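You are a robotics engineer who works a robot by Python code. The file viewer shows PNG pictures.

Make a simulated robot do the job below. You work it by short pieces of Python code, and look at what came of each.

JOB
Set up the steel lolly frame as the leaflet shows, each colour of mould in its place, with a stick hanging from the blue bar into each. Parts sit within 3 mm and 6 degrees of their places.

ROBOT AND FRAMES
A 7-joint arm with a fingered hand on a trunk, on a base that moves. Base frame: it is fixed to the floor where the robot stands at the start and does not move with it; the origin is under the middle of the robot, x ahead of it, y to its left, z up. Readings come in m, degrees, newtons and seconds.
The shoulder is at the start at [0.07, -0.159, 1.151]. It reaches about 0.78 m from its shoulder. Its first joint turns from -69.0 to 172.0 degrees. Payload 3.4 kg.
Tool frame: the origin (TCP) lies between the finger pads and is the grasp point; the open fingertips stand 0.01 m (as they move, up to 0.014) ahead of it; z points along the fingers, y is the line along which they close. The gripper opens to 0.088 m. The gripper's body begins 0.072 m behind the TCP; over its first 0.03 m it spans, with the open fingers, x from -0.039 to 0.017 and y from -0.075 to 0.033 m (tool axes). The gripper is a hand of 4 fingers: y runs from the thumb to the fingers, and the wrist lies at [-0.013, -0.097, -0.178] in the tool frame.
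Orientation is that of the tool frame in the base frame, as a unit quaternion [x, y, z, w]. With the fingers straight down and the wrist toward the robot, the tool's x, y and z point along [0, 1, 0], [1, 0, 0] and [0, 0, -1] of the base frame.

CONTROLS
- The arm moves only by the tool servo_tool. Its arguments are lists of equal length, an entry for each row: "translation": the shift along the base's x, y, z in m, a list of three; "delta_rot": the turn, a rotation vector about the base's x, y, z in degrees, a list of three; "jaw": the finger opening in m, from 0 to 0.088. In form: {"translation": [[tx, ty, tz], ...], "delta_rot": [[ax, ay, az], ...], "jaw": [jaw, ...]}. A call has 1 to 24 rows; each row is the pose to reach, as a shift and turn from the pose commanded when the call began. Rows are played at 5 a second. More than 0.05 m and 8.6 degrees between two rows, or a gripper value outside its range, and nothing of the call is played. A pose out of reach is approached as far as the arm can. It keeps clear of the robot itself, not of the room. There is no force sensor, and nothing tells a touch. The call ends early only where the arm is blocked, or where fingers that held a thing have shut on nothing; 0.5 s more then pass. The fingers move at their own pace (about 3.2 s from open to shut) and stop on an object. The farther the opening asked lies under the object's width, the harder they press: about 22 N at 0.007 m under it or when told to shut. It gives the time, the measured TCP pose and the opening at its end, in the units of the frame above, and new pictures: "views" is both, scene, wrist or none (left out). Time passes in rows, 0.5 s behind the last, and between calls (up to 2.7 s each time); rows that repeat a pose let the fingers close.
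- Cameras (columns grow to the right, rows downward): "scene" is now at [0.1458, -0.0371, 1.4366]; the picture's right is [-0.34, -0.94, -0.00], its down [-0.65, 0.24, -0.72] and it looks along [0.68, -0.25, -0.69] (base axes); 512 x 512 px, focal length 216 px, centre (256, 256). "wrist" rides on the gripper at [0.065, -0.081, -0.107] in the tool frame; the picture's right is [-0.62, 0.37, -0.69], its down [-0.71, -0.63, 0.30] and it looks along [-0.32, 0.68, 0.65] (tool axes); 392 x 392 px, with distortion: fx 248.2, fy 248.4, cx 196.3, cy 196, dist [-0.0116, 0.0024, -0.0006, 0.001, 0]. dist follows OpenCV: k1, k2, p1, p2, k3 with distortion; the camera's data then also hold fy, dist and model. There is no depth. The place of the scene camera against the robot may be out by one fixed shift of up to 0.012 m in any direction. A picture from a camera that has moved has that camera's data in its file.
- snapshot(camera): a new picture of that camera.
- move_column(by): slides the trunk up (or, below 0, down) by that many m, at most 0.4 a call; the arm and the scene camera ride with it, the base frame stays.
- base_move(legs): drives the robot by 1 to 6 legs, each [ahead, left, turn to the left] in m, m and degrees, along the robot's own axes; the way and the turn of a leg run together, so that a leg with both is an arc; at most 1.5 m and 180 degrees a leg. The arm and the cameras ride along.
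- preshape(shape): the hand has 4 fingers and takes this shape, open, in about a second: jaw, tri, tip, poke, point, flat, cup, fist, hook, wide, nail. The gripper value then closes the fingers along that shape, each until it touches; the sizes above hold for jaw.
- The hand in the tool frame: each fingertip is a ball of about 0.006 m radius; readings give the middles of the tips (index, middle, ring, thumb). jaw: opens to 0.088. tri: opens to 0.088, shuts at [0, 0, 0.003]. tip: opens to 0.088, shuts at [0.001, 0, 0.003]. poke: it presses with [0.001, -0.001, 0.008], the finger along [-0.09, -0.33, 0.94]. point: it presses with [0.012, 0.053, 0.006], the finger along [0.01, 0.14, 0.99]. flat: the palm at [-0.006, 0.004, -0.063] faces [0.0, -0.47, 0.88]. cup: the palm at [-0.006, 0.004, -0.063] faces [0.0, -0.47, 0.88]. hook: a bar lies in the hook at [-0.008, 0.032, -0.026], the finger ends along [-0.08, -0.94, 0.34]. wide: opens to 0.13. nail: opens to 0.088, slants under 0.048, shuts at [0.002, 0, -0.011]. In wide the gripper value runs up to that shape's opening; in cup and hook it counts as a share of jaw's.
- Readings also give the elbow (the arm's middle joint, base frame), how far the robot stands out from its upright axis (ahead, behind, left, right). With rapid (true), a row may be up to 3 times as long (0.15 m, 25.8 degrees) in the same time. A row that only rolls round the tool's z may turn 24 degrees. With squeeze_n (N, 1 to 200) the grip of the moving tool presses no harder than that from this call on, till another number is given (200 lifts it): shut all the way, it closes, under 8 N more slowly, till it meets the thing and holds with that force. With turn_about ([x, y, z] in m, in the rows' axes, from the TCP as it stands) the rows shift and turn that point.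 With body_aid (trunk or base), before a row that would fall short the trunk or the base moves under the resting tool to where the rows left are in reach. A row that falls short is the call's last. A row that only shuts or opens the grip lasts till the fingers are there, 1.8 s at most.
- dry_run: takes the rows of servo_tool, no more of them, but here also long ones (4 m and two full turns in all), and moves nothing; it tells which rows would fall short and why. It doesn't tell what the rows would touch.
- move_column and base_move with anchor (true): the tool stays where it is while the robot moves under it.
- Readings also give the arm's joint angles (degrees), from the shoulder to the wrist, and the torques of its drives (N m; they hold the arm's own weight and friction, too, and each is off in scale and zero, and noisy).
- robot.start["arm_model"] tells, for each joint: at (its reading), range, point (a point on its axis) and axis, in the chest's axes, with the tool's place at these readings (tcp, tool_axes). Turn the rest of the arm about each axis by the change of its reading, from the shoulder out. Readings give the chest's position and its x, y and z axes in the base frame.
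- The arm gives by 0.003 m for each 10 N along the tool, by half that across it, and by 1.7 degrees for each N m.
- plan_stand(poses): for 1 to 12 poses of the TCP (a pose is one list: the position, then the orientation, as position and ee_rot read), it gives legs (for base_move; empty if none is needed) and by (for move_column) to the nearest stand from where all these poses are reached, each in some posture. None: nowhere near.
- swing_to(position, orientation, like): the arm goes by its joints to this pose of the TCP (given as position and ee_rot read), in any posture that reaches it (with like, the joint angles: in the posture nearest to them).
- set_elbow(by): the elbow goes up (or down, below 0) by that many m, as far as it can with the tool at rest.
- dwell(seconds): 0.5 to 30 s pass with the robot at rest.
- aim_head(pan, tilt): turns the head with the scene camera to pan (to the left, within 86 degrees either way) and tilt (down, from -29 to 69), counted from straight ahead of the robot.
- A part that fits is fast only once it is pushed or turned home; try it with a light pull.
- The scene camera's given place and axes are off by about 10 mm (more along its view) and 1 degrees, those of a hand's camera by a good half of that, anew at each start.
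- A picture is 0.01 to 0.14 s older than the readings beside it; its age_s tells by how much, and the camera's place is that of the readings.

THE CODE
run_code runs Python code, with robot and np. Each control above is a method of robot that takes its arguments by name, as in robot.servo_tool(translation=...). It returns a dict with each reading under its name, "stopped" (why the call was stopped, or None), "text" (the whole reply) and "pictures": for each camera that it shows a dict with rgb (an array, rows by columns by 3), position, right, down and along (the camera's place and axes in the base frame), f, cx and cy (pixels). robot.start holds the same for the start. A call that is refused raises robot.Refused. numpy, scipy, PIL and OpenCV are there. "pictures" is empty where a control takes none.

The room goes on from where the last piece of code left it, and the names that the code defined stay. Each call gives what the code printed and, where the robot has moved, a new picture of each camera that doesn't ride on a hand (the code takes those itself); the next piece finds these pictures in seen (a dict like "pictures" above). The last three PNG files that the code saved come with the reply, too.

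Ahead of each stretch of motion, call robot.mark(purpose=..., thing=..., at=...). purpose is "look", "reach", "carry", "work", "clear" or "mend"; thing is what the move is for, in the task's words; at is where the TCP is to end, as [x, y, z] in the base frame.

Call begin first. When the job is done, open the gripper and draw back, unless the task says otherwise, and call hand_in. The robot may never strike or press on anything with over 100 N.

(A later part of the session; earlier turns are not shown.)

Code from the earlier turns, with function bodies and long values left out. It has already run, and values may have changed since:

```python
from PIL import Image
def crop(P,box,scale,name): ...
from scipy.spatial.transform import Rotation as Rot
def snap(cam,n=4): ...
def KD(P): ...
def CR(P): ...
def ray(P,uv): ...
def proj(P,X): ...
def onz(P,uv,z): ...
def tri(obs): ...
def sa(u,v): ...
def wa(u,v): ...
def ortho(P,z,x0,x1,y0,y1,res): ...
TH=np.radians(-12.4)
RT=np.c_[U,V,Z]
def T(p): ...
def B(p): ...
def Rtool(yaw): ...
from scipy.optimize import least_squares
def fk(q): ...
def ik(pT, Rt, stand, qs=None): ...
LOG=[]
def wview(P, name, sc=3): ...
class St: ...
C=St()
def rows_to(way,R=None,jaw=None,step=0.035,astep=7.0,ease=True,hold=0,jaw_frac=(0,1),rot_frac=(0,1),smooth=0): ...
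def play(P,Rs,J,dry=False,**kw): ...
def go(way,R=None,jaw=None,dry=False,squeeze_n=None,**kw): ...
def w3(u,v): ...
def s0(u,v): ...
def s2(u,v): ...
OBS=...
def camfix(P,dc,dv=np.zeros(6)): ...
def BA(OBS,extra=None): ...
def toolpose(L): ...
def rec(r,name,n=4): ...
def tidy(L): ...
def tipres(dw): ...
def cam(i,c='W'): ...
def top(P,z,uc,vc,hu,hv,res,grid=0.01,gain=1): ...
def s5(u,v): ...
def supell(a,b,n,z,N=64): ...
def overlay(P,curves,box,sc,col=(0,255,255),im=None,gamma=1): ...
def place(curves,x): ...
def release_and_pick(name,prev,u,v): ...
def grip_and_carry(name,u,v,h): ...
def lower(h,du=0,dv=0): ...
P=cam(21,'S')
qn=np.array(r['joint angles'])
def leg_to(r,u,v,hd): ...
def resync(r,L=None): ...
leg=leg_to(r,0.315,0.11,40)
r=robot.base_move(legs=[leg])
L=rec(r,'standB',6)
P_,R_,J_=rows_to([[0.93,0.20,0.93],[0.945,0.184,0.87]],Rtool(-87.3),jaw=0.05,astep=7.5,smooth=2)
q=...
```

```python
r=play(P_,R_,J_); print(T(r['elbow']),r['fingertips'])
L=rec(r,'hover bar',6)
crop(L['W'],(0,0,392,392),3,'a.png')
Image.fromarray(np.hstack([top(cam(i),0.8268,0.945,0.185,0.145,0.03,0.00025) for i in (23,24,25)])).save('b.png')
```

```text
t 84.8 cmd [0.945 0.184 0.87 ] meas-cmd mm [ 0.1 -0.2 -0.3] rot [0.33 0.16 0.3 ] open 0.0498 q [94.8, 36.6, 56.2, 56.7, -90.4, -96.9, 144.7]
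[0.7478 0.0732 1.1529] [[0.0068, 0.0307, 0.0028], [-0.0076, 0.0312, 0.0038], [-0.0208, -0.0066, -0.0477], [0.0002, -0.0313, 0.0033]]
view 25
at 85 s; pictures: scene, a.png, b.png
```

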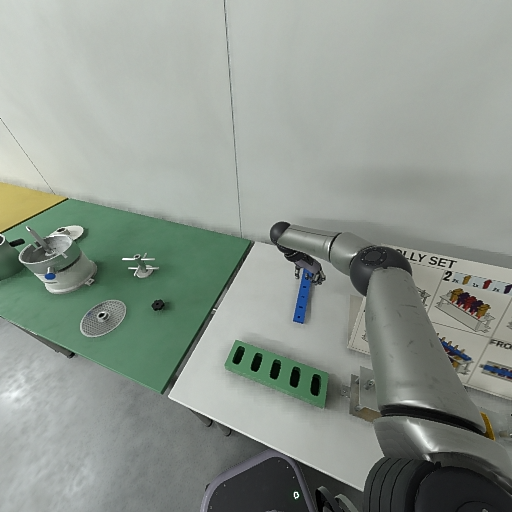

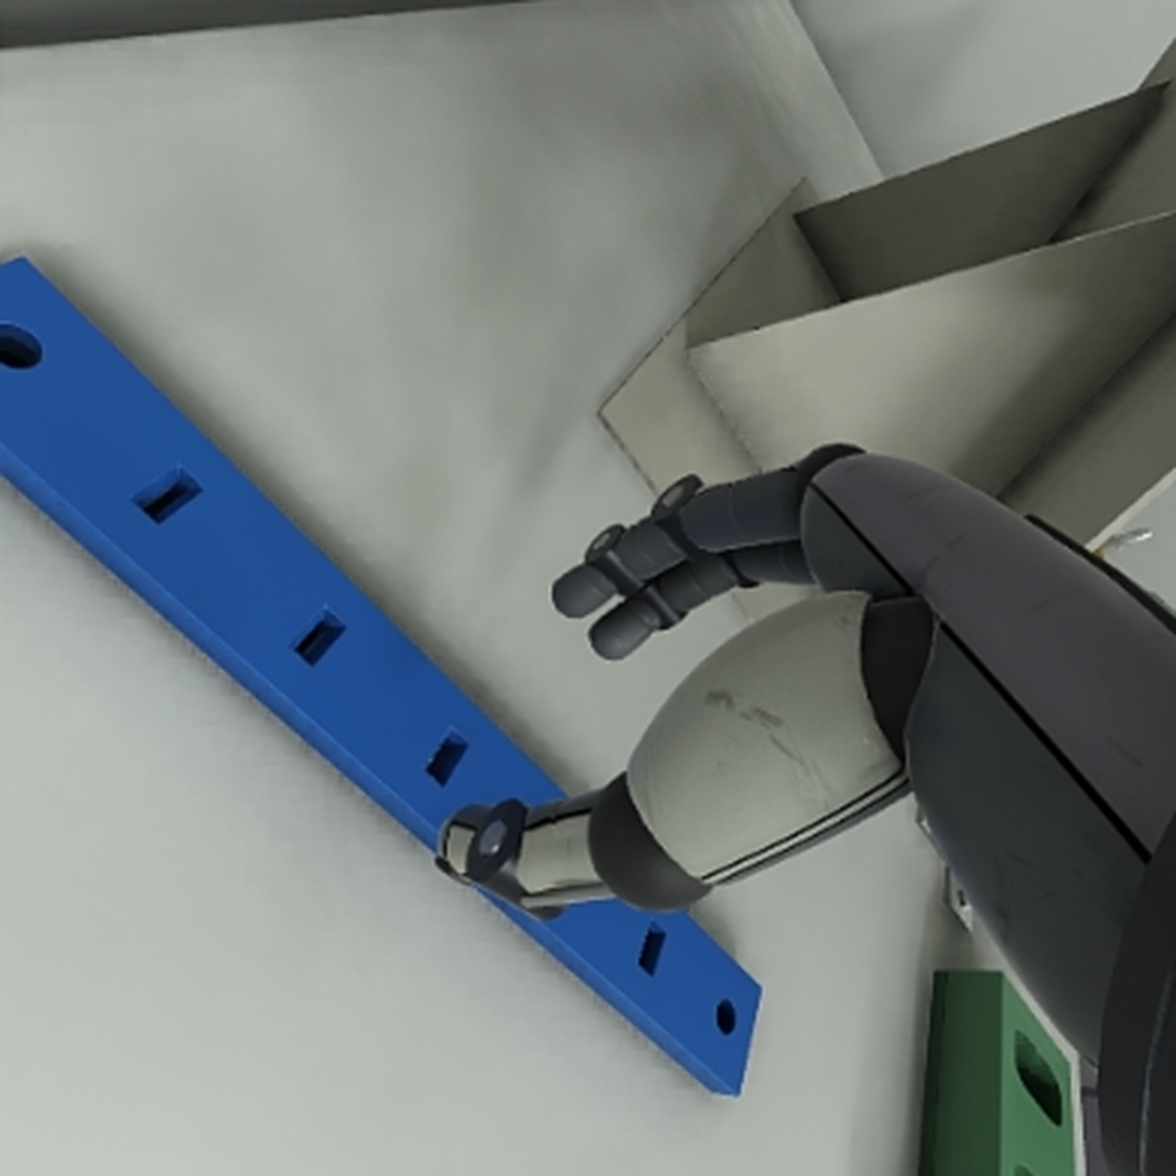

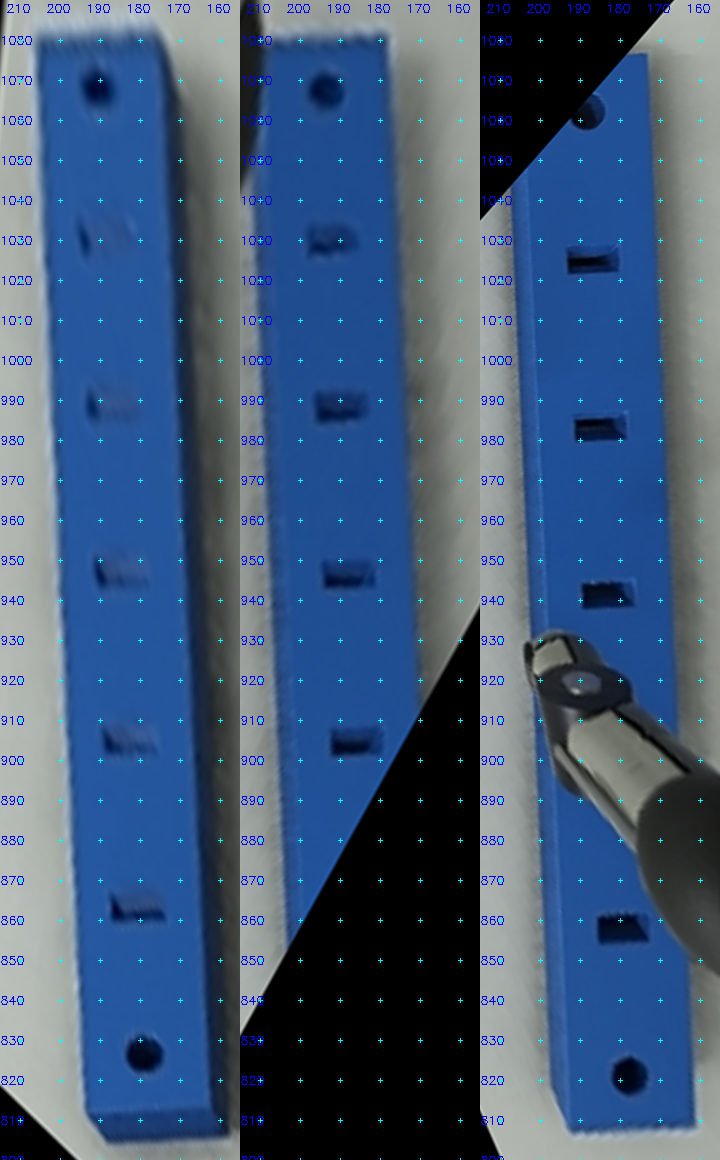

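```python
def fromtop(i,x,y,z,uc,vc,hu,hv,res): return proj(cam(i),B([uc+hu-y*res,vc+hv-x*res,z]))[0]
new={23:(0,dict(barN=(144,1055),barF=(97,88),s1=(138,909),s2=(130,741),s3=(122,573),s4=(114,405))),
24:(240,dict(barF=(325,90),s5=(332,241),s4=(340,406),s3=(348,573),s2=(356,741))),
25:(480,dict(barF=(586,111),s5=(593,260),s4=(600,426),s3=(607,594),s1=(623,927),barN=(629,1076)))}
for i,(o,d) in new.items():
    for k,(x,y) in d.items(): OBS.setdefault(k,{})[(i,'W')]=fromtop(i,x-o,y,0.8268,0.945,0.185,0.145,0.03,0.00025)
def add(i,f,**d):
    for k,uv in d.items(): OBS.setdefault(k,{})[(i,'W')]=f(*uv)
def cf(x0,y0,s): return lambda u,v: np.array([x0+(u+.5)/s-.5,y0+(v+.5)/s-.5])
add(7,w3,barN=(437,336),barF=(615,168),fbNL=(458,1021),ftNL=(627,1023),leafBL=(606,649))
add(19,w3,barN=(586,513),barF=(703,299),screwL=(671,1023))
add(23,w3,screwL=(85,686),ftNL=(60,784),ftFL=(287,568),leafBL=(300,495))
add(22,cf(0,120,3),screwL=(162,257),ftNL=(170,356),ftFL=(430,96),fbNL=(50,438),leafBL=(398,49))
add(6,cf(0,100,4),ftNR=(787,995),fbNR=(526,992))
add(10,cf(0,120,3),ftNR=(706,788),fbNR=(500,765))
OBS.pop('tabFL',None)
for L in LOG: tidy(L)
dw,ds,DV,PTS=BA(OBS,tipres); print(tipres(dw))
for k,v in PTS.items(): print(k,v)
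for k,v in DV.items(): print(k,T(v[:3])*1000,np.degrees(v[3:]))
Image.fromarray(np.hstack([top(cam(i),PTS['s3'][2],0.945,0.185,0.145,0.03,0.00025) for i in (3,7,23,24,25)])).save('b.png')
```

```text
cost 42.174786315199604 298 dw [ 3.0305  2.4988 -6.9364] [-0.2245  0.4434  0.6392] ds [-5.0313 -0.0071 10.302 ] [-0.4219 -0.1968  0.3148]
[-0.1522  0.4461 -0.1485  0.5006  0.9088  0.4678  0.7018 -0.8857 -1.2528  0.0053  1.0458 -2.2693]
barN [0.8225 0.1807 0.8291]
barF [1.0644 0.1917 0.8292]
leafTL [0.9313 0.0335 1.0824]
leafBL [0.779  0.0342 0.8222]
fbNL [0.6226 0.0217 0.8212]
fbNR [ 0.6207 -0.2512  0.8207]
ftNL [0.6269 0.0219 0.8924]
ftFL [0.7069 0.021  0.8924]
ftNR [ 0.6253 -0.2497  0.8927]
screwL [0.6667 0.0339 0.8252]
st5 [ 0.719  -0.5043  0.9308]
st4 [ 0.7264 -0.4627  0.9322]
st5b [ 0.7206 -0.5031  0.8568]
s1 [0.8594 0.1822 0.8287]
s2 [0.9012 0.1842 0.8289]
s3 [0.9432 0.1862 0.8289]
s4 [0.9853 0.188  0.8289]
s5 [1.0271 0.1897 0.8287]
(0, 'S') [-0.0649 -0.0158  0.0368] [-0.0128  0.0062 -0.0078]
(0, 'W') [-0.078  -0.2287 -0.0878] [-0.0009  0.0108  0.0147]
(1, 'W') [0.1187 0.0855 0.2675] [-0.0535 -0.0235  0.0016]
(2, 'S') [ 0.1248  0.0197 -0.0828] [ 0.0165 -0.0073  0.0071]
(2, 'W') [ 0.7372  0.4035 -0.3036] [0.0613 0.0091 0.0119]
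(3, 'W') [-0.0056  0.0846  0.1228] [ 0.005  -0.0069  0.0075]
(5, 'W') [-0.1561  0.1902  0.0371] [ 0.0186  0.0235 -0.0309]
(6, 'W') [ 0.3663 -0.3463 -0.0081] [-0.0342 -0.0224  0.0084]
(7, 'W') [-0.5393  0.4665 -0.2637] [ 0.0368  0.0066 -0.0076]
(10, 'W') [0.9448 0.2965 0.164 ] [ 0.007  -0.0487  0.0345]
(19, 'W') [-0.1919  0.1104 -0.0234] [ 0.0096 -0.0206 -0.0285]
(22, 'W') [-0.3746 -0.4561  0.5921] [ 0.0072 -0.0113  0.0071]
(23, 'W') [-0.8712 -0.1228 -0.418 ] [-0.0051  0.0533 -0.0417]
(24, 'W') [-0.0908 -0.4676  0.1682] [-0.0392 -0.0023 -0.0399]
(25, 'W') [ 0.1948  0.0038 -0.1774] [0.0055 0.0096 0.05  ]
at 85 s; pictures: b.png
```

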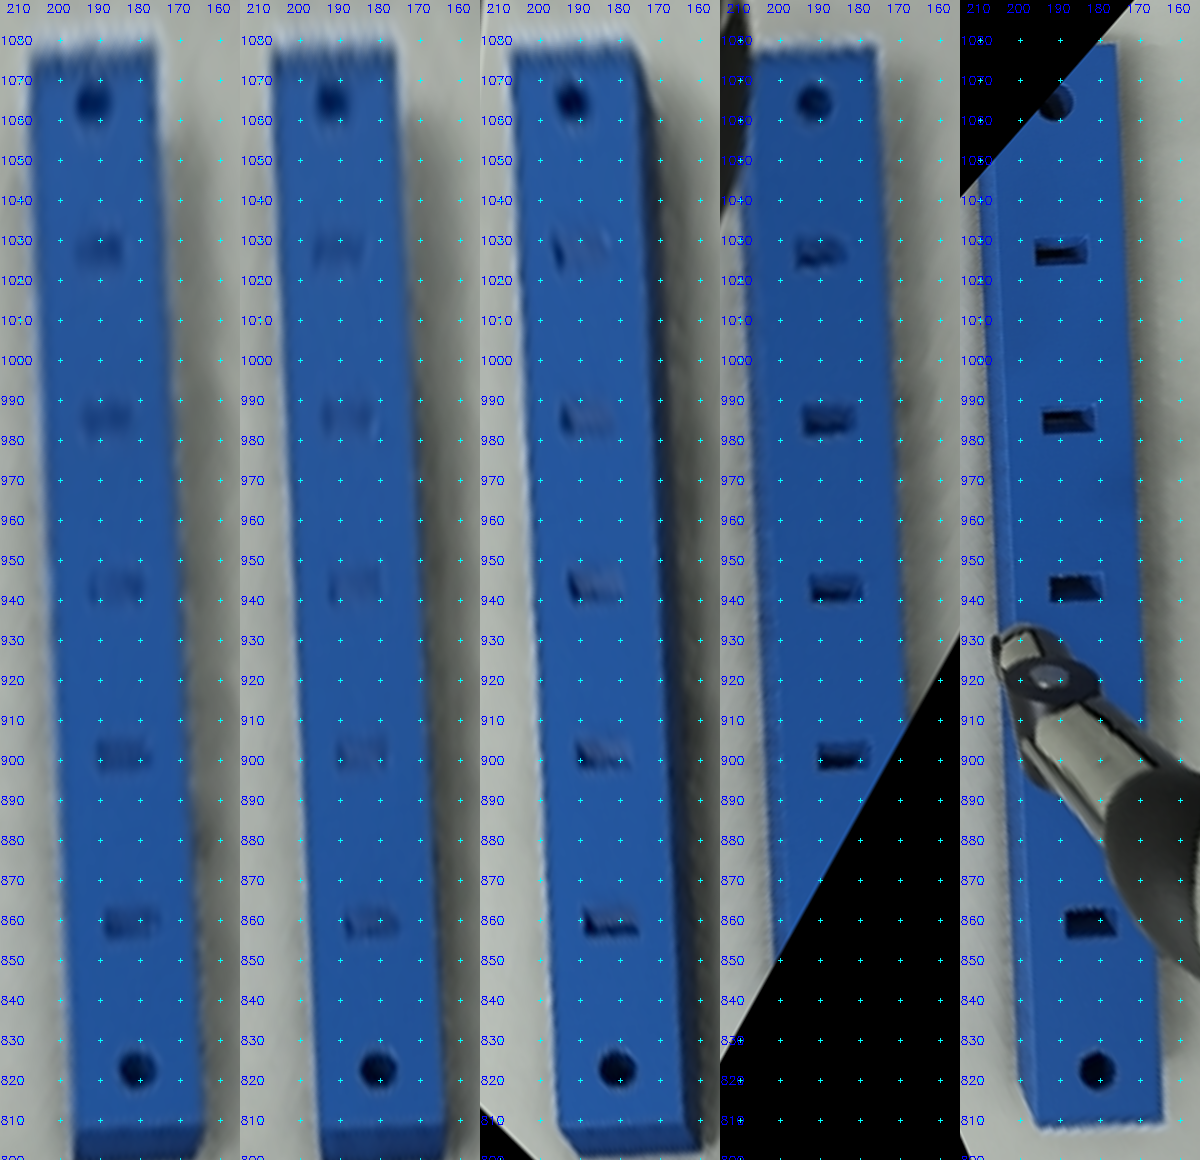

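```python
C.R=Rot.from_rotvec(B([0.2,0.12,0.25]),degrees=True)*C.R
print(T(LOG[25]['tp']+DV[(25,'W')][:3])-LOG[25]['cp'],T(LOG[24]['tp']+DV[(24,'W')][:3])-LOG[24]['cp'])
robot.mark(purpose='reach',thing='blue bar',at=list(B([0.9432,0.186,0.828])))
r=go([[0.9432,0.1858,0.845],[0.9432,0.1858,0.8283]],Rtool(-87.4),jaw=0.044,step=0.014,hold=1,smooth=1)
print(r['fingertips'],r['joint torques'])
L=rec(r,'at bar',3)
r=go([C.p],jaw=0.0,squeeze_n=14,hold=1); print(r['fingertips'],r['joint torques'])
L=rec(r,'grip bar',4)
crop(LOG[-2]['W'],(110,160,260,310),6,'a.png');crop(L['W'],(0,0,392,392),3,'b.png')
```

```text
[ 0.0013  0.0012 -0.0002] [ 0.0001 -0.0005  0.001 ]
t 85.9 cmd [0.9432 0.1858 0.8283] meas-cmd mm [0.6 0.1 0.7] rot [-0.14  0.21 -0.18] open 0.0441 q [89.5, 33.2, 54.9, 51.2, -89.3, -92.8, 144.9]
[[0.0068, 0.0283, 0.0033], [-0.007, 0.0277, 0.0031], [-0.0208, -0.0066, -0.0477], [-0.0001, -0.029, 0.004]] [11.08, 0.07, 2.02, -1.42, 0.02, -0.08, -0.01]
view 26
t 88.1 cmd [0.9432 0.1858 0.8283] meas-cmd mm [ 0.8 -0.5  1.5] rot [-0.01  0.11 -0.18] open 0.0239 q [89.5, 33.2, 54.9, 51.2, -89.2, -92.7, 145.0]
[[0.0078, 0.0158, 0.0031], [-0.0081, 0.0152, 0.0033], [-0.0209, -0.0058, -0.0531], [-0.0004, -0.0229, 0.003]] [11.09, -0.19, 1.84, -1.53, -0.11, -0.18, -0.03]
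view 27
at 88 s; pictures: scene, a.png, b.png
```

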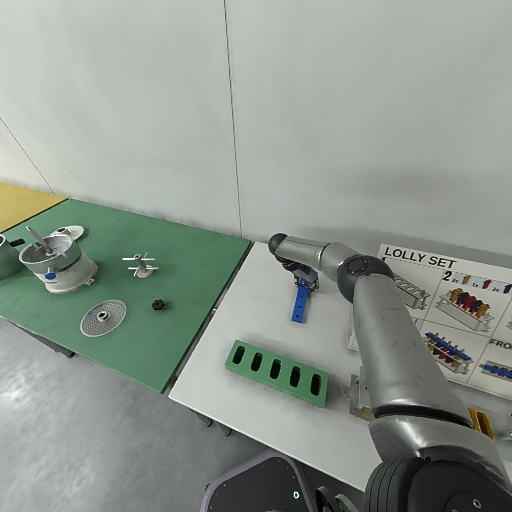

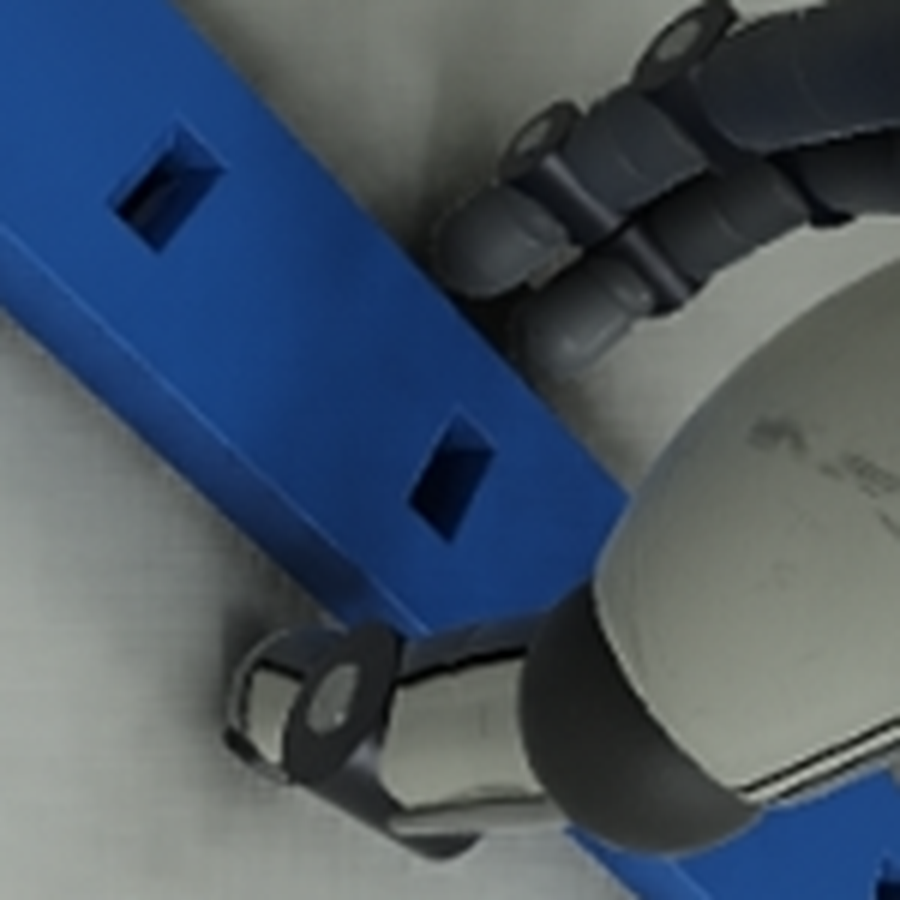

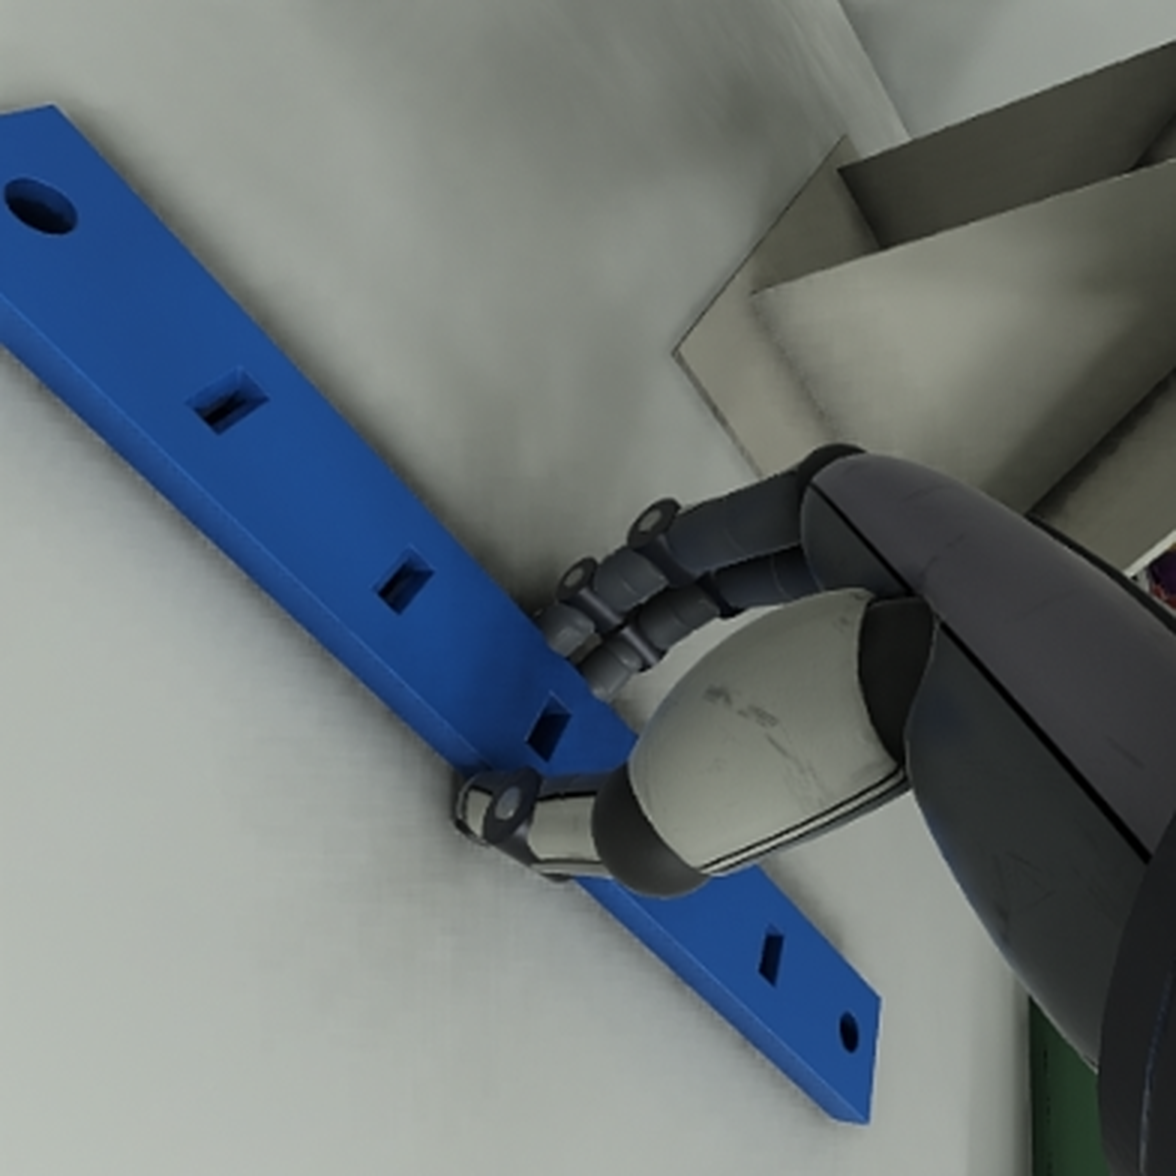

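```python
from scipy.ndimage import map_coordinates
def seg(a,b,n): return np.linspace(a,b,n)
def circ(c,r,n=24,a0=0,a1=360):
    t=np.radians(np.linspace(a0,a1,n)); return np.c_[c[0]+r*np.cos(t),c[1]+r*np.sin(t),np.full(n,c[2])]
def rect(c,a,b,n=5):
    k=[np.array(c)+[i*a,j*b,0] for i,j in((1,1),(-1,1),(-1,-1),(1,-1),(1,1))]; return [seg(k[i],k[i+1],n) for i in range(4)]
HL=0.135
BAR=[seg([0.015,-HL,0],[0.015,HL,0],60),seg([-0.015,-HL,-0.01],[-0.015,HL,-0.01],60),seg([-0.015,HL,0],[0.015,HL,0],10),seg([-0.015,-HL,0],[0.015,-HL,0],10),circ([0,0.121,0],0.0045),circ([0,-0.121,0],0.0045)]+sum([rect([0,k*0.042,0],0.0065,0.0032) for k in range(-2,3)],[])
def samp(img,uv): return np.stack([map_coordinates(img[...,c],[uv[...,1],uv[...,0]],order=1,mode='nearest') for c in range(3)],-1)
isblue=lambda c:(c[...,2]>c[...,0]*1.6+15)
def edges(P,curves,rad,ok=None,thr=4):
    img=P['rgb'].astype(float); X=[];Q=[];N=[];idx=[];o=0
    s=np.arange(-rad-0.5,rad+0.51,0.125)
    for c in curves:
        uv=proj(P,B(c)); t=np.gradient(uv,axis=0); n=np.c_[-t[:,1],t[:,0]]; n/=np.linalg.norm(n,axis=1)[:,None]+1e-9
        pr=samp(img,uv[:,None]+s[None,:,None]*n[:,None]); g=np.linalg.norm(pr[:,8:]-pr[:,:-8],axis=2); ss=s[4:-4]
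        for i in range(1,len(c)-1):
            if not(rad+1<uv[i,0]<img.shape[1]-rad-2 and rad+1<uv[i,1]<img.shape[0]-rad-2): continue
            k=np.argmax(g[i]*(1-0.3*(ss/rad)**2))
            if g[i,k]<thr or k<2 or k>len(ss)-3: continue
            if ok is not None and not ok(pr[i]).any(): continue
            lo=max(0,k-8);hi=min(len(ss),k+9); w=np.clip(g[i,lo:hi]-0.5*g[i,k],0,None); d=(w*ss[lo:hi]).sum()/w.sum()
            Q.append(uv[i]+d*n[i]);N.append(n[i]);idx.append(o+i)
        o+=len(c)
    return np.array(idx,int),np.array(Q).reshape(-1,2),np.array(N).reshape(-1,2)
def fit(Ps,model,x0,sig,rads=(5,3,2,1.5),ok=None,thr=4,verbose=True):
    x0=np.array(x0,float);x=x0.copy();sig=np.array(sig,float)
    for rad in rads:
        E=[edges(P,model(x),rad,ok,thr) for P in Ps]
        def f(x):
            X=B(np.vstack(model(x))); return np.concatenate([((proj(P,X[i])-q)*n).sum(1)/0.3 for P,(i,q,n) in zip(Ps,E) if len(i)]+[(x-x0)/sig])
        s=least_squares(f,x,loss='cauchy' if rad<3 else 'soft_l1',f_scale=1.5,x_scale=sig);x=s.x
    if verbose: print('fit n',len(s.fun),'med px %.2f'%(np.median(abs(s.fun))*0.3),x)
    return x
def fitbar(i,x0,rads=(8,5,3,2,1.5)): return fit([cam(i)],lambda x:place(BAR,x),x0,[0.005]*3+[4]*3,rads,isblue)
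xb=fitbar(26,[0.9432,0.1862,0.829,0,0,-87.4]);
xb=fitbar(27,[0.9432,0.189,0.829,0,0,-90]);
def inhand(i,x):
    L=LOG[i];Rt=Rot.from_matrix(RT.T)*L['tR']*Rtool(0).inv()*Rot.from_matrix(RT) # tool turn from yaw-0, table axes
    return Rt.inv().apply(x[:3]-T(L['tp'])),(Rt.inv()*Rot.from_rotvec(x[3:6],degrees=True)).as_rotvec(degrees=True)
print(inhand(27,xb))
Image.fromarray(overlay(cam(27),place(BAR,xb),(0,0,392,392),3)).save('a.png')
# pins
def pin(P,u,v,z0,hs=0.018,ht=0.034,r1=0.007,r2=0.0035):
    c=T(P['position']);d=np.array([u-c[0],v-c[1]]);a=np.degrees(np.arctan2(d[1],d[0]));D=np.linalg.norm(d);out=[]
    for r_,za,zb in((r1,z0,z0+hs),(r2,z0+hs,z0+ht)):
        for s_ in(1,-1):
            b=np.radians(a+s_*(90+np.degrees(np.arcsin(r_/D)))); out.append(seg([u+r_*np.cos(b),v+r_*np.sin(b),za],[u+r_*np.cos(b),v+r_*np.sin(b),zb],10))
    return out+[circ([u,v,z0],r1,12,a+90,a+270),circ([u,v,z0+hs],r1,24),circ([u,v,z0+ht+0.004],0.0015,12)]
ims=[]
for i,v in((22,0.0073),(3,0.0073),(7,0.0073),(23,0.0073),(10,-0.2347),(9,-0.2347)):
    P=cam(i);u=0.6667 if v>0 else 0.6655;c=proj(P,B([u,v,0.91]))[0].astype(int)
    ims.append(overlay(P,pin(P,u,v,0.8925),(c[0]-40,c[1]-30,c[0]+40,c[1]+30),6))
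Image.fromarray(np.vstack([np.hstack(ims[:3]),np.hstack(ims[3:])])).save('b.png')
```

```text
fit n 184 med px 0.19 [  0.9426   0.1873   0.8292  -5.2593  -6.0418 -87.1767]
fit n 173 med px 0.20 [  0.9427   0.1902   0.8298  -5.714   -6.396  -87.7434]
(array([-0.0044, -0.0014,  0.0001]), array([ 0.389 , -7.7151, -0.2395]))
at 88 s; pictures: a.png, b.png
```

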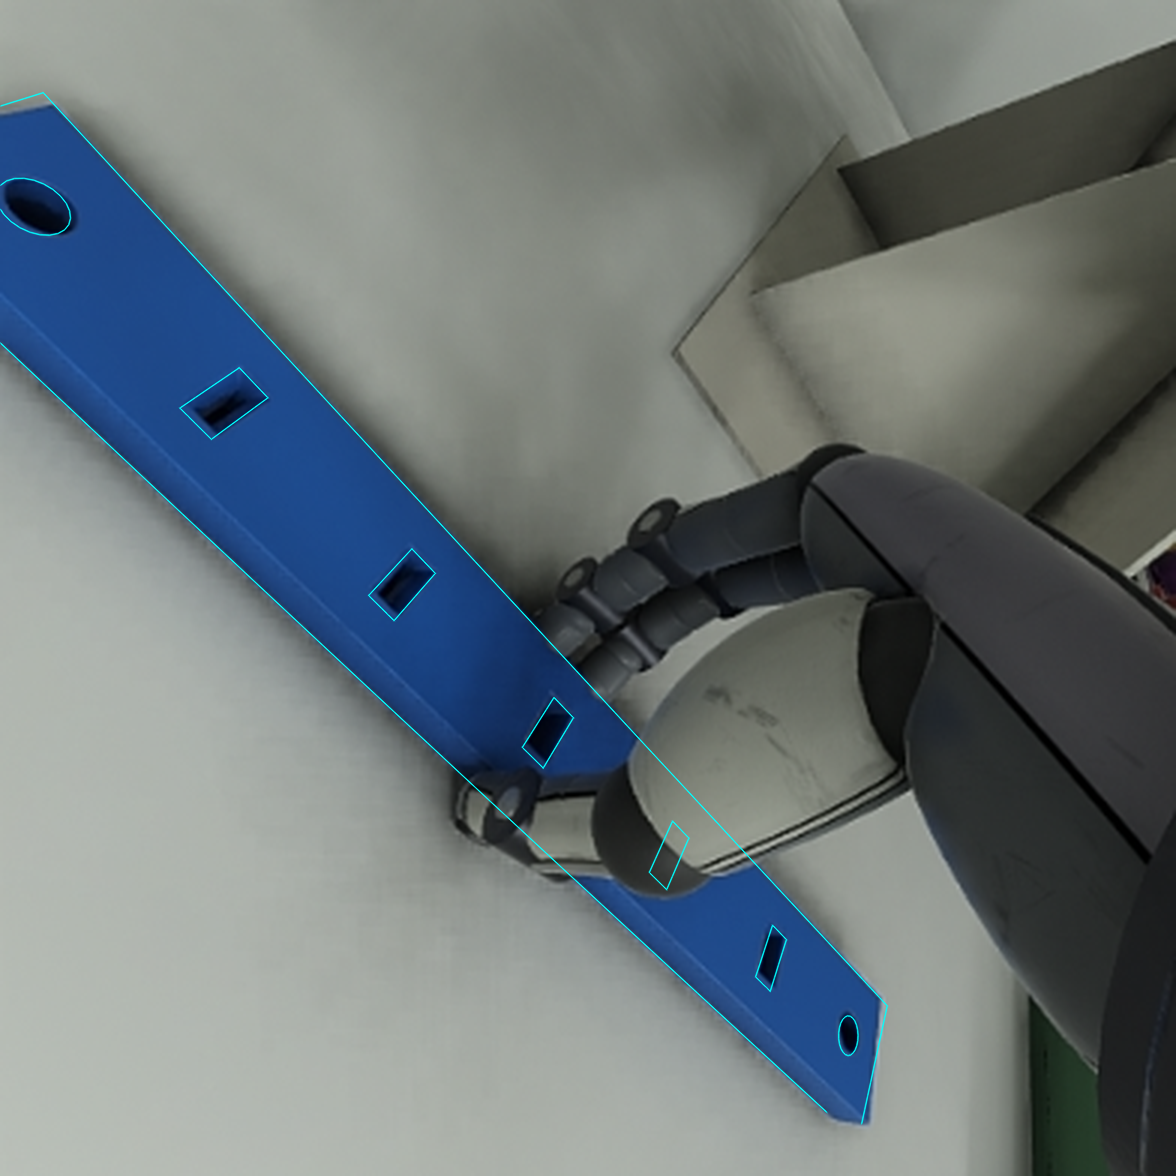

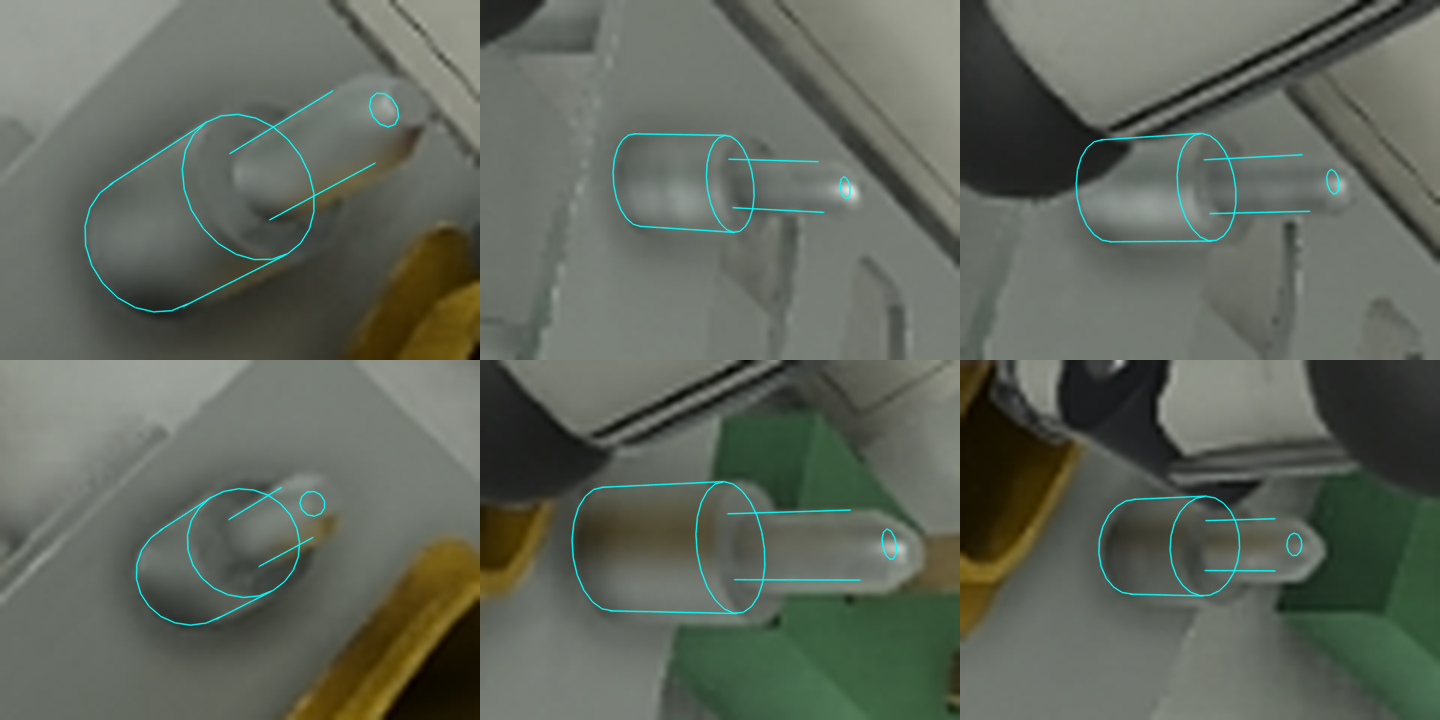

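```python
def barmodel(w=0.015,t=0.012,HL=0.134,hh=0.121,hr=0.0045,sa_=0.0062,sb=0.003):
    return [seg([w,-HL,0],[w,HL,0],60),seg([-w,-HL,-t],[-w,HL,-t],60),seg([-w,HL,0],[w,HL,0],14),seg([-w,-HL,0],[w,-HL,0],14),seg([-w,-HL,0],[-w,-HL,-t],8),circ([0,hh,0],hr,36),circ([0,-hh,0],hr,30)]+sum([rect([0,k*0.042,0],sa_,sb) for k in range(-2,3)],[])
for i in (25,26,27):
    x=fit([cam(i)],lambda x:place(barmodel(*x[6:]),x),[0.9432,0.1862+(0.003 if i==27 else 0),0.829,0,0,-87.4,0.015,0.012,0.134,0.121,0.0045,0.0062,0.003],[0.003]*3+[0.2,0.2,2]+[0.001,0.002,0.002,0.0001,0.001,0.001,0.001],(5,3,2,1.5),isblue)
def pin(P,u,v,z0,hs=0.020,ht=0.037,r1=0.007,r2=0.004,tip=0.042):
    c=T(P['position']);d=np.array([u-c[0],v-c[1]]);a=np.degrees(np.arctan2(d[1],d[0]));D=np.linalg.norm(d);out=[]
    for r_,za,zb in((r1,z0,z0+hs),(r2,z0+hs,z0+ht)):
        for s_ in(1,-1):
            b=np.radians(a+s_*(90+np.degrees(np.arcsin(r_/D)))); out.append(seg([u+r_*np.cos(b),v+r_*np.sin(b),za],[u+r_*np.cos(b),v+r_*np.sin(b),zb],10))
    return out+[circ([u,v,z0],r1,12,a+90,a+270),circ([u,v,z0+hs],r1,24),circ([u,v,z0+tip],0.0015,12)]
ims=[]
for i,v in((22,0.0068),(3,0.0068),(7,0.0068),(23,0.0068),(10,-0.2352),(9,-0.2352)):
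    P=cam(i);u=0.6665 if v>0 else 0.6648;c=proj(P,B([u,v,0.912]))[0].astype(int)
    ims.append(overlay(P,pin(P,u,v,0.8925),(c[0]-40,c[1]-30,c[0]+40,c[1]+30),6))
Image.fromarray(np.vstack([np.hstack(ims[:3]),np.hstack(ims[3:])])).save('b.png')
qn=np.array(r['joint angles'])
for st in ([0.17,-0.03,1.15,25],[0.19,-0.05,1.15,40],[0.15,-0.08,1.15,40],[0.21,0.0,1.15,10]):
    print(st)
    for p,y in (([0.666,-0.114,0.925],0),([0.666,-0.114,0.98],0),([0.666,-0.03,0.95],-90),([0.666,-0.03,1.04],-90),([0.722,-0.505,0.92],-90),([0.722,-0.505,1.04],-90)):
        print('  ',p,y,*ik(p,Rtool(y),st,qn))
```

```text
fit n 220 med px 0.07 [  0.9432   0.1863   0.8294   0.0336  -0.3347 -87.3286   0.0159   0.0096   0.1348   0.121    0.0045   0.0064   0.0033]
fit n 234 med px 0.09 [  0.9427   0.1863   0.829   -0.0158  -0.2682 -87.3987   0.0159   0.0095   0.1348   0.121    0.0046   0.0064   0.0034]
fit n 229 med px 0.08 [  0.9428   0.1891   0.8295   0.0832  -0.071  -88.0154   0.0159   0.0095   0.1348   0.121    0.0046   0.0064   0.0034]
[0.17, -0.03, 1.15, 25]
   [0.666, -0.114, 0.925] 0 [ 102.   91.   67.  135. -134.  -72.   78.] 0.0 [ 0.44 -0.39  1.14]
   [0.666, -0.114, 0.98] 0 [ 107.   92.   75.  135. -124.  -79.   72.] 0.0 [ 0.44 -0.39  1.15]
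   [0.666, -0.03, 0.95] -90 [123.  32.  40. 100. -73. -94. 165.] 0.0 [ 0.55 -0.17  1.27]
   [0.666, -0.03, 1.04] -90 [ 134.   33.   43.   99.  -68. -104.  159.] 0.0 [ 0.53 -0.18  1.31]
   [0.722, -0.505, 0.92] -90 [ 113.   96.   60.   74. -127.  -86.   97.] 0.0 [ 0.42 -0.4   1.14]
   [0.722, -0.505, 1.04] -90 [ 103.   95.   92.   73. -133. -103.   84.] 0.0 [ 0.42 -0.4   1.15]
[0.19, -0.05, 1.15, 40]
   [0.666, -0.114, 0.925] 0 [ 123.  123.   53.  144. -140.  -84.   65.] 1.4 [ 0.43 -0.38  1.06]
   [0.666, -0.114, 0.98] 0 [ 136.  122.   57.  144. -130.  -96.   59.] 5.0 [ 0.45 -0.37  1.05]
   [0.666, -0.03, 0.95] -90 [143.  35.  13. 113. -64. -82. 168.] 0.0 [ 0.57 -0.14  1.32]
   [0.666, -0.03, 1.04] -90 [158.  28.   9. 111. -53. -88. 157.] 0.0 [ 0.52 -0.14  1.37]
   [0.722, -0.505, 0.92] -90 [ 101.  121.   77.   84. -132.  -89.   95.] 0.0 [ 0.42 -0.4   1.12]
   [0.722, -0.505, 1.04] -90 [141.  34. -84.  83.  11. -36.  46.] 0.0 [ 0.57 -0.17  1.32]
[0.15, -0.08, 1.15, 40]
   [0.666, -0.114, 0.925] 0 [ 142.  115.   37.  135. -141.  -86.   66.] 0.0 [ 0.44 -0.38  1.05]
   [0.666, -0.114, 0.98] 0 [ 144.  111.   46.  136. -131.  -93.   65.] 0.0 [ 0.45 -0.38  1.07]
   [0.666, -0.03, 0.95] -90 [127.  45.  34.  99. -75. -97. 167.] 0.0 [ 0.56 -0.18  1.26]
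   [0.666, -0.03, 1.04] -90 [ 143.   39.   27.   98.  -64. -101.  160.] 0.0 [ 0.53 -0.18  1.32]
   [0.722, -0.505, 0.92] -90 [  94.  112.   78.   78. -127.  -87.  100.] 0.0 [ 0.42 -0.41  1.14]
   [0.722, -0.505, 1.04] -90 [ 118.  110.   88.   77. -145. -110.   80.] 0.0 [ 0.43 -0.4   1.12]
[0.21, 0.0, 1.15, 10]
   [0.666, -0.114, 0.925] 0 [ 114.   74.   53.  136. -133.  -67.   83.] 0.0 [ 0.45 -0.38  1.18]
   [0.666, -0.114, 0.98] 0 [ 123.   75.   57.  137. -121.  -72.   77.] 0.0 [ 0.44 -0.39  1.19]
   [0.666, -0.03, 0.95] -90 [123.  17.  46. 102. -71. -91. 166.] 0.0 [ 0.55 -0.16  1.28]
   [0.666, -0.03, 1.04] -90 [ 131.   21.   52.  100.  -66. -102.  160.] 0.0 [ 0.53 -0.18  1.31]
   [0.722, -0.505, 0.92] -90 [ 126.   78.   36.   76. -116.  -79.  103.] 0.0 [ 0.43 -0.4   1.18]
   [0.722, -0.505, 1.04] -90 [ 130.   80.   55.   75. -122.  -97.   89.] 0.0 [ 0.42 -0.4   1.18]
at 88 s; pictures: b.png
```

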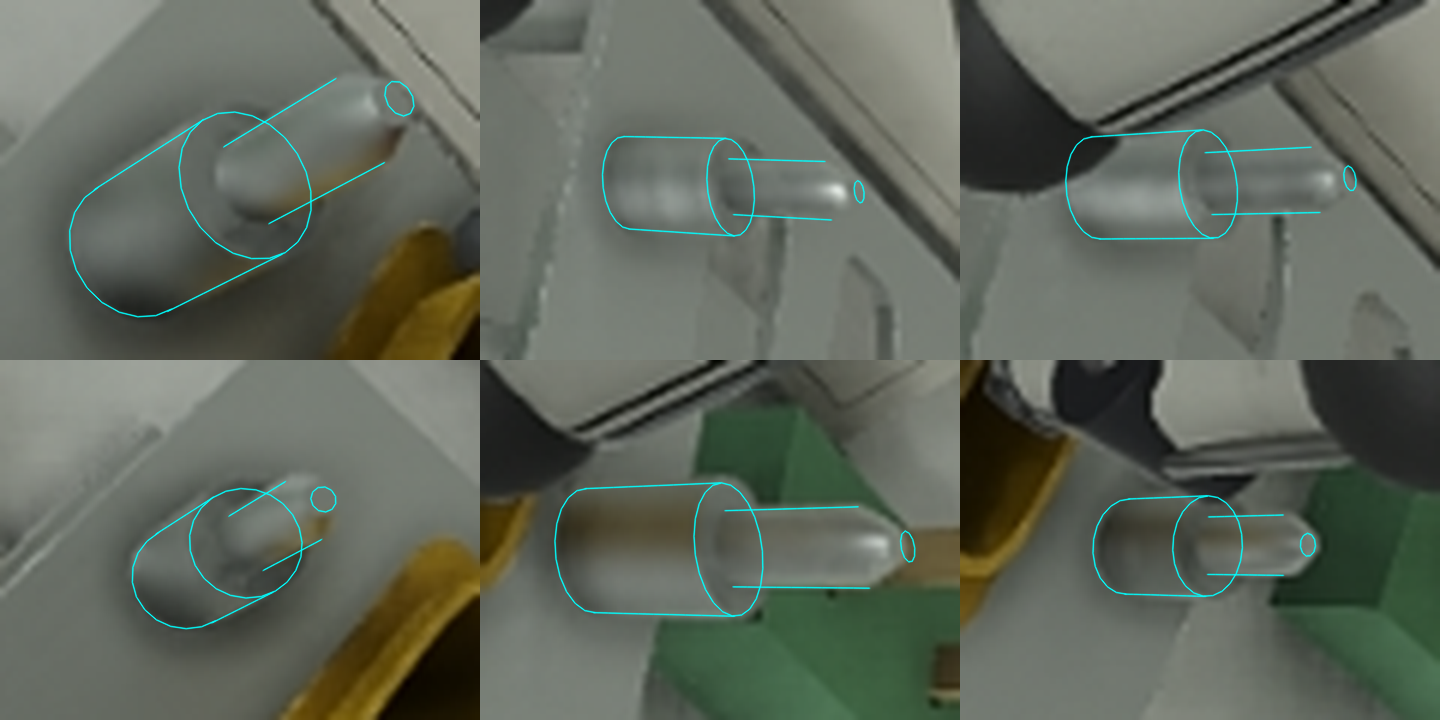

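```python
BAR=barmodel(0.0159,0.0095,0.1348,0.121,0.0046,0.0064,0.0034)
xb=fitbar(27,[0.9428,0.189,0.8295,0,0,-88],(3,2,1.5)); IH=inhand(27,xb); print(IH)
def barguess(i,IH):
    L=LOG[i];tidy(L);Rt=Rot.from_matrix(RT.T)*L['tR']*Rtool(0).inv()*Rot.from_matrix(RT)
    return np.r_[T(L['tp'])+Rt.apply(IH[0]),(Rt*Rot.from_rotvec(IH[1],degrees=True)).as_rotvec(degrees=True)]
robot.mark(purpose='carry',thing='blue bar',at=list(B([0.669,-0.113,0.922])))
args=rows_to([[0.9432,0.1858,0.85],[0.935,0.19,0.93],[0.775,0.243,0.985]],Rtool(30),astep=7.6,rot_frac=(0.12,1),smooth=2)
d=play(*args,dry=True); print(len(args[0]),d['text'])
if d['text'].startswith('every row'):
    r=play(*args); print(r['fingertips'])
    L=rec(r,'bar up',4); i=len(LOG)-1
    xb=fitbar(i,barguess(i,IH)); IH=inhand(i,xb); print(IH)
    Image.fromarray(overlay(cam(i),place(BAR,xb),(0,0,392,392),3)).save('a.png')
```

```text
fit n 222 med px 0.09 [  0.9428   0.189    0.8295   0.0827  -0.0556 -88.0209]
(array([-0.0032, -0.0013, -0.0002]), array([ 0.2001,  0.0568, -0.3639]))
23 every row is in reach
fingertips at the last pose, as now bent (base frame): [[0.823, 0.083, 0.982], [0.828, 0.067, 0.982], [0.811, 0.049, 1.038], [0.788, 0.063, 0.982]]
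t 93.3 cmd [0.775 0.243 0.985] meas-cmd mm [ 1.9 -1.2 -0.4] rot [ 0.12 -0.3  -0.51] open 0.0238 q [128.1, 72.6, 52.2, 134.7, -119.9, -70.4, 77.4]
[[0.006, 0.0153, 0.0028], [-0.0081, 0.0152, 0.0033], [-0.0211, -0.0043, -0.0548], [-0.0004, -0.0229, 0.003]]
view 28
fit n 227 med px 0.11 [ 0.7742  0.2396  0.985   0.2777  0.1818 28.9294]
(array([-0.0031, -0.0012, -0.0002]), array([ 0.3585,  0.4217, -0.5826]))
at 93 s; pictures: scene, a.png
```

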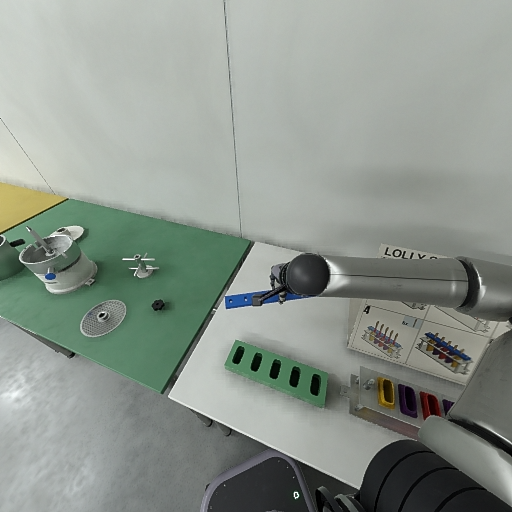

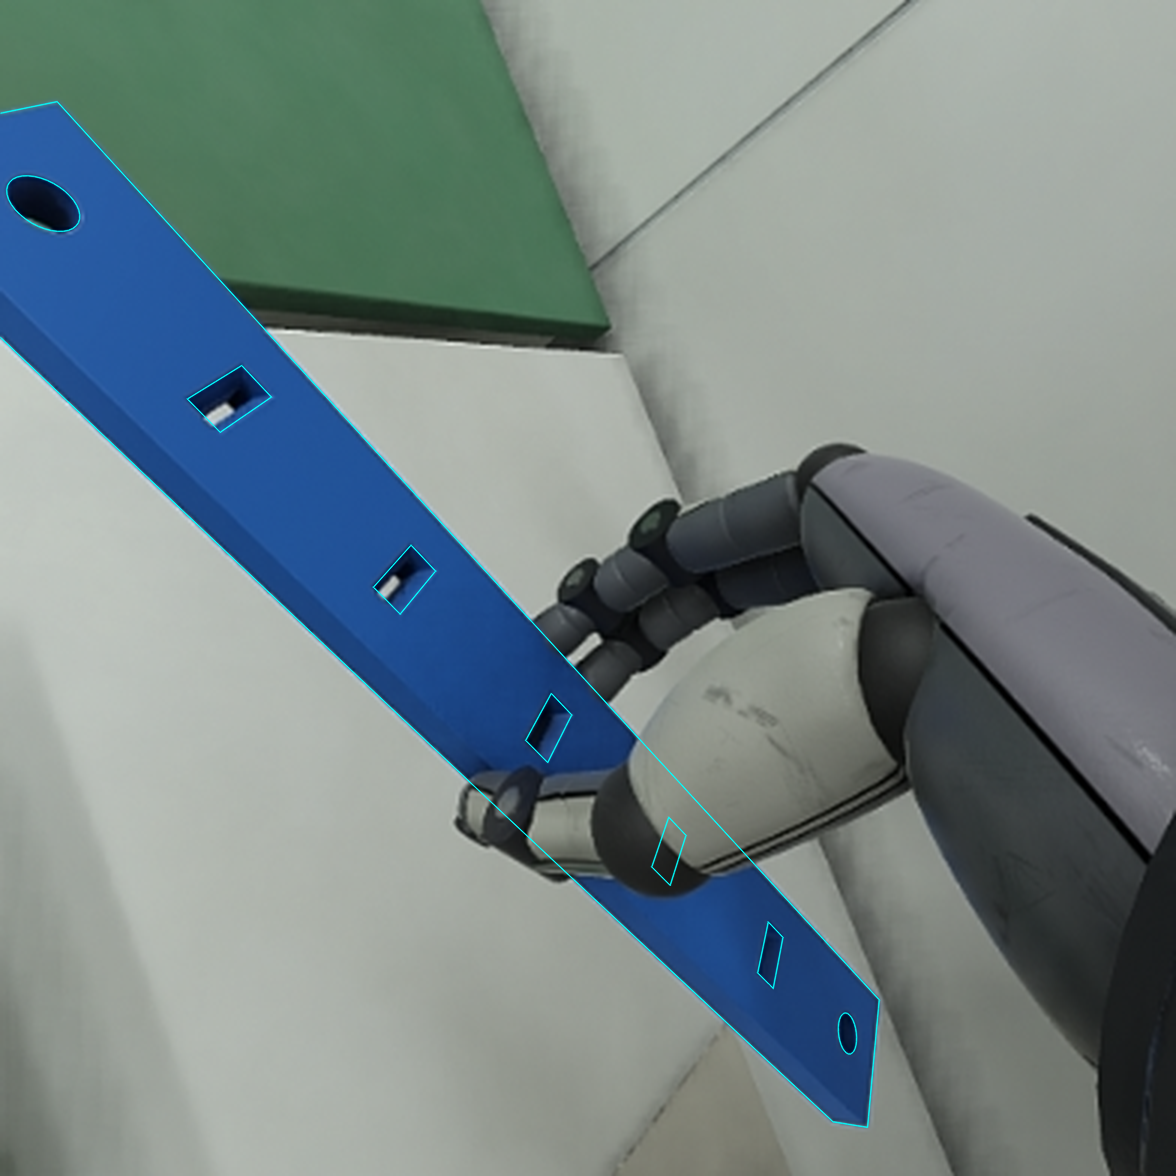

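```python
leg=leg_to(r,0.20,0.0,10.3);print(leg)
r=robot.base_move(legs=[leg]);print(r['text'])
L=rec(r,'standC',8);resync(r,L);print(C.p,T(r['chest position'])); i=len(LOG)-1
xb=fitbar(i,barguess(i,IH)); IH=inhand(i,xb); print(IH)
def frame(P,x,pins=True):
    # x: centre of the top plate, rotation
    a,b=0.04,0.136
    cs=[seg([-a,-b,0],[-a,b,0],60),seg([a,-b,0],[a,b,0],60),seg([-a,b,0],[a,b,0],20),seg([-a,-b,0],[a,-b,0],20),seg([-0.0445,-b,-0.0715],[-0.0445,b,-0.0715],60)]
    cs=place(cs,x)
    if pins:
        for s_ in(1,-1):
            c=place([np.array([[0,s_*0.121,0]])],x)[0][0]; cs+=pin(P,*c,r1=0.0075)
    return cs
XF=np.array([0.666,-0.1142,0.8925,0,0,-0.35])
P=cam(i)
Image.fromarray(overlay(P,frame(P,XF),(0,0,392,392),3)).save('a.png');crop(P,(0,0,392,392),3,'b.png')
```

```text
[-0.14785976939629908, -0.05141474186854424, -29.6]
time_s: 95.5
position: [0.6276, -0.2552, 0.985]
ee_rot: [0.78, 0.626, 0.003, 0.002]
opening: 0.0238
shape: tri
fingertips: [[0.006, 0.0153, 0.0028], [-0.0081, 0.0152, 0.0033], [-0.0211, -0.0043, -0.0548], [-0.0004, -0.0229, 0.003]]
joint angles: [128.0, 72.6, 52.2, 134.7, -119.9, -70.4, 77.4]
joint torques: [7.54, -3.93, 4.76, -0.69, -0.45, 0.1, 0.05]
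elbow: [0.3424, -0.4668, 1.2015]
trunk travel left (down, up): [-0.773, 0.067]
robot x, y, heading: [0.1987, -0.0413, -2.3]
stands out: [0.487, 0.255, 0.263, 0.491]
chest position: [0.1962, -0.0455, 1.1502]
chest axes: [[0.9993, -0.0387, 0.0002], [0.0387, 0.9992, 0.0018], [-0.0002, -0.0018, 1.0]]
head pan, tilt: [-20.2, 43.8]
view 29
[ 0.6678 -0.1143  0.9841] [ 0.2014 -0.0023  1.1502]
fit n 219 med px 0.10 [ 0.6649 -0.1153  0.9845  0.3595 -0.2794 -0.8316]
(array([-0.0031, -0.001 , -0.0003]), array([ 0.2307,  0.0665, -0.6823]))
at 95 s; pictures: scene, a.png, b.png
```

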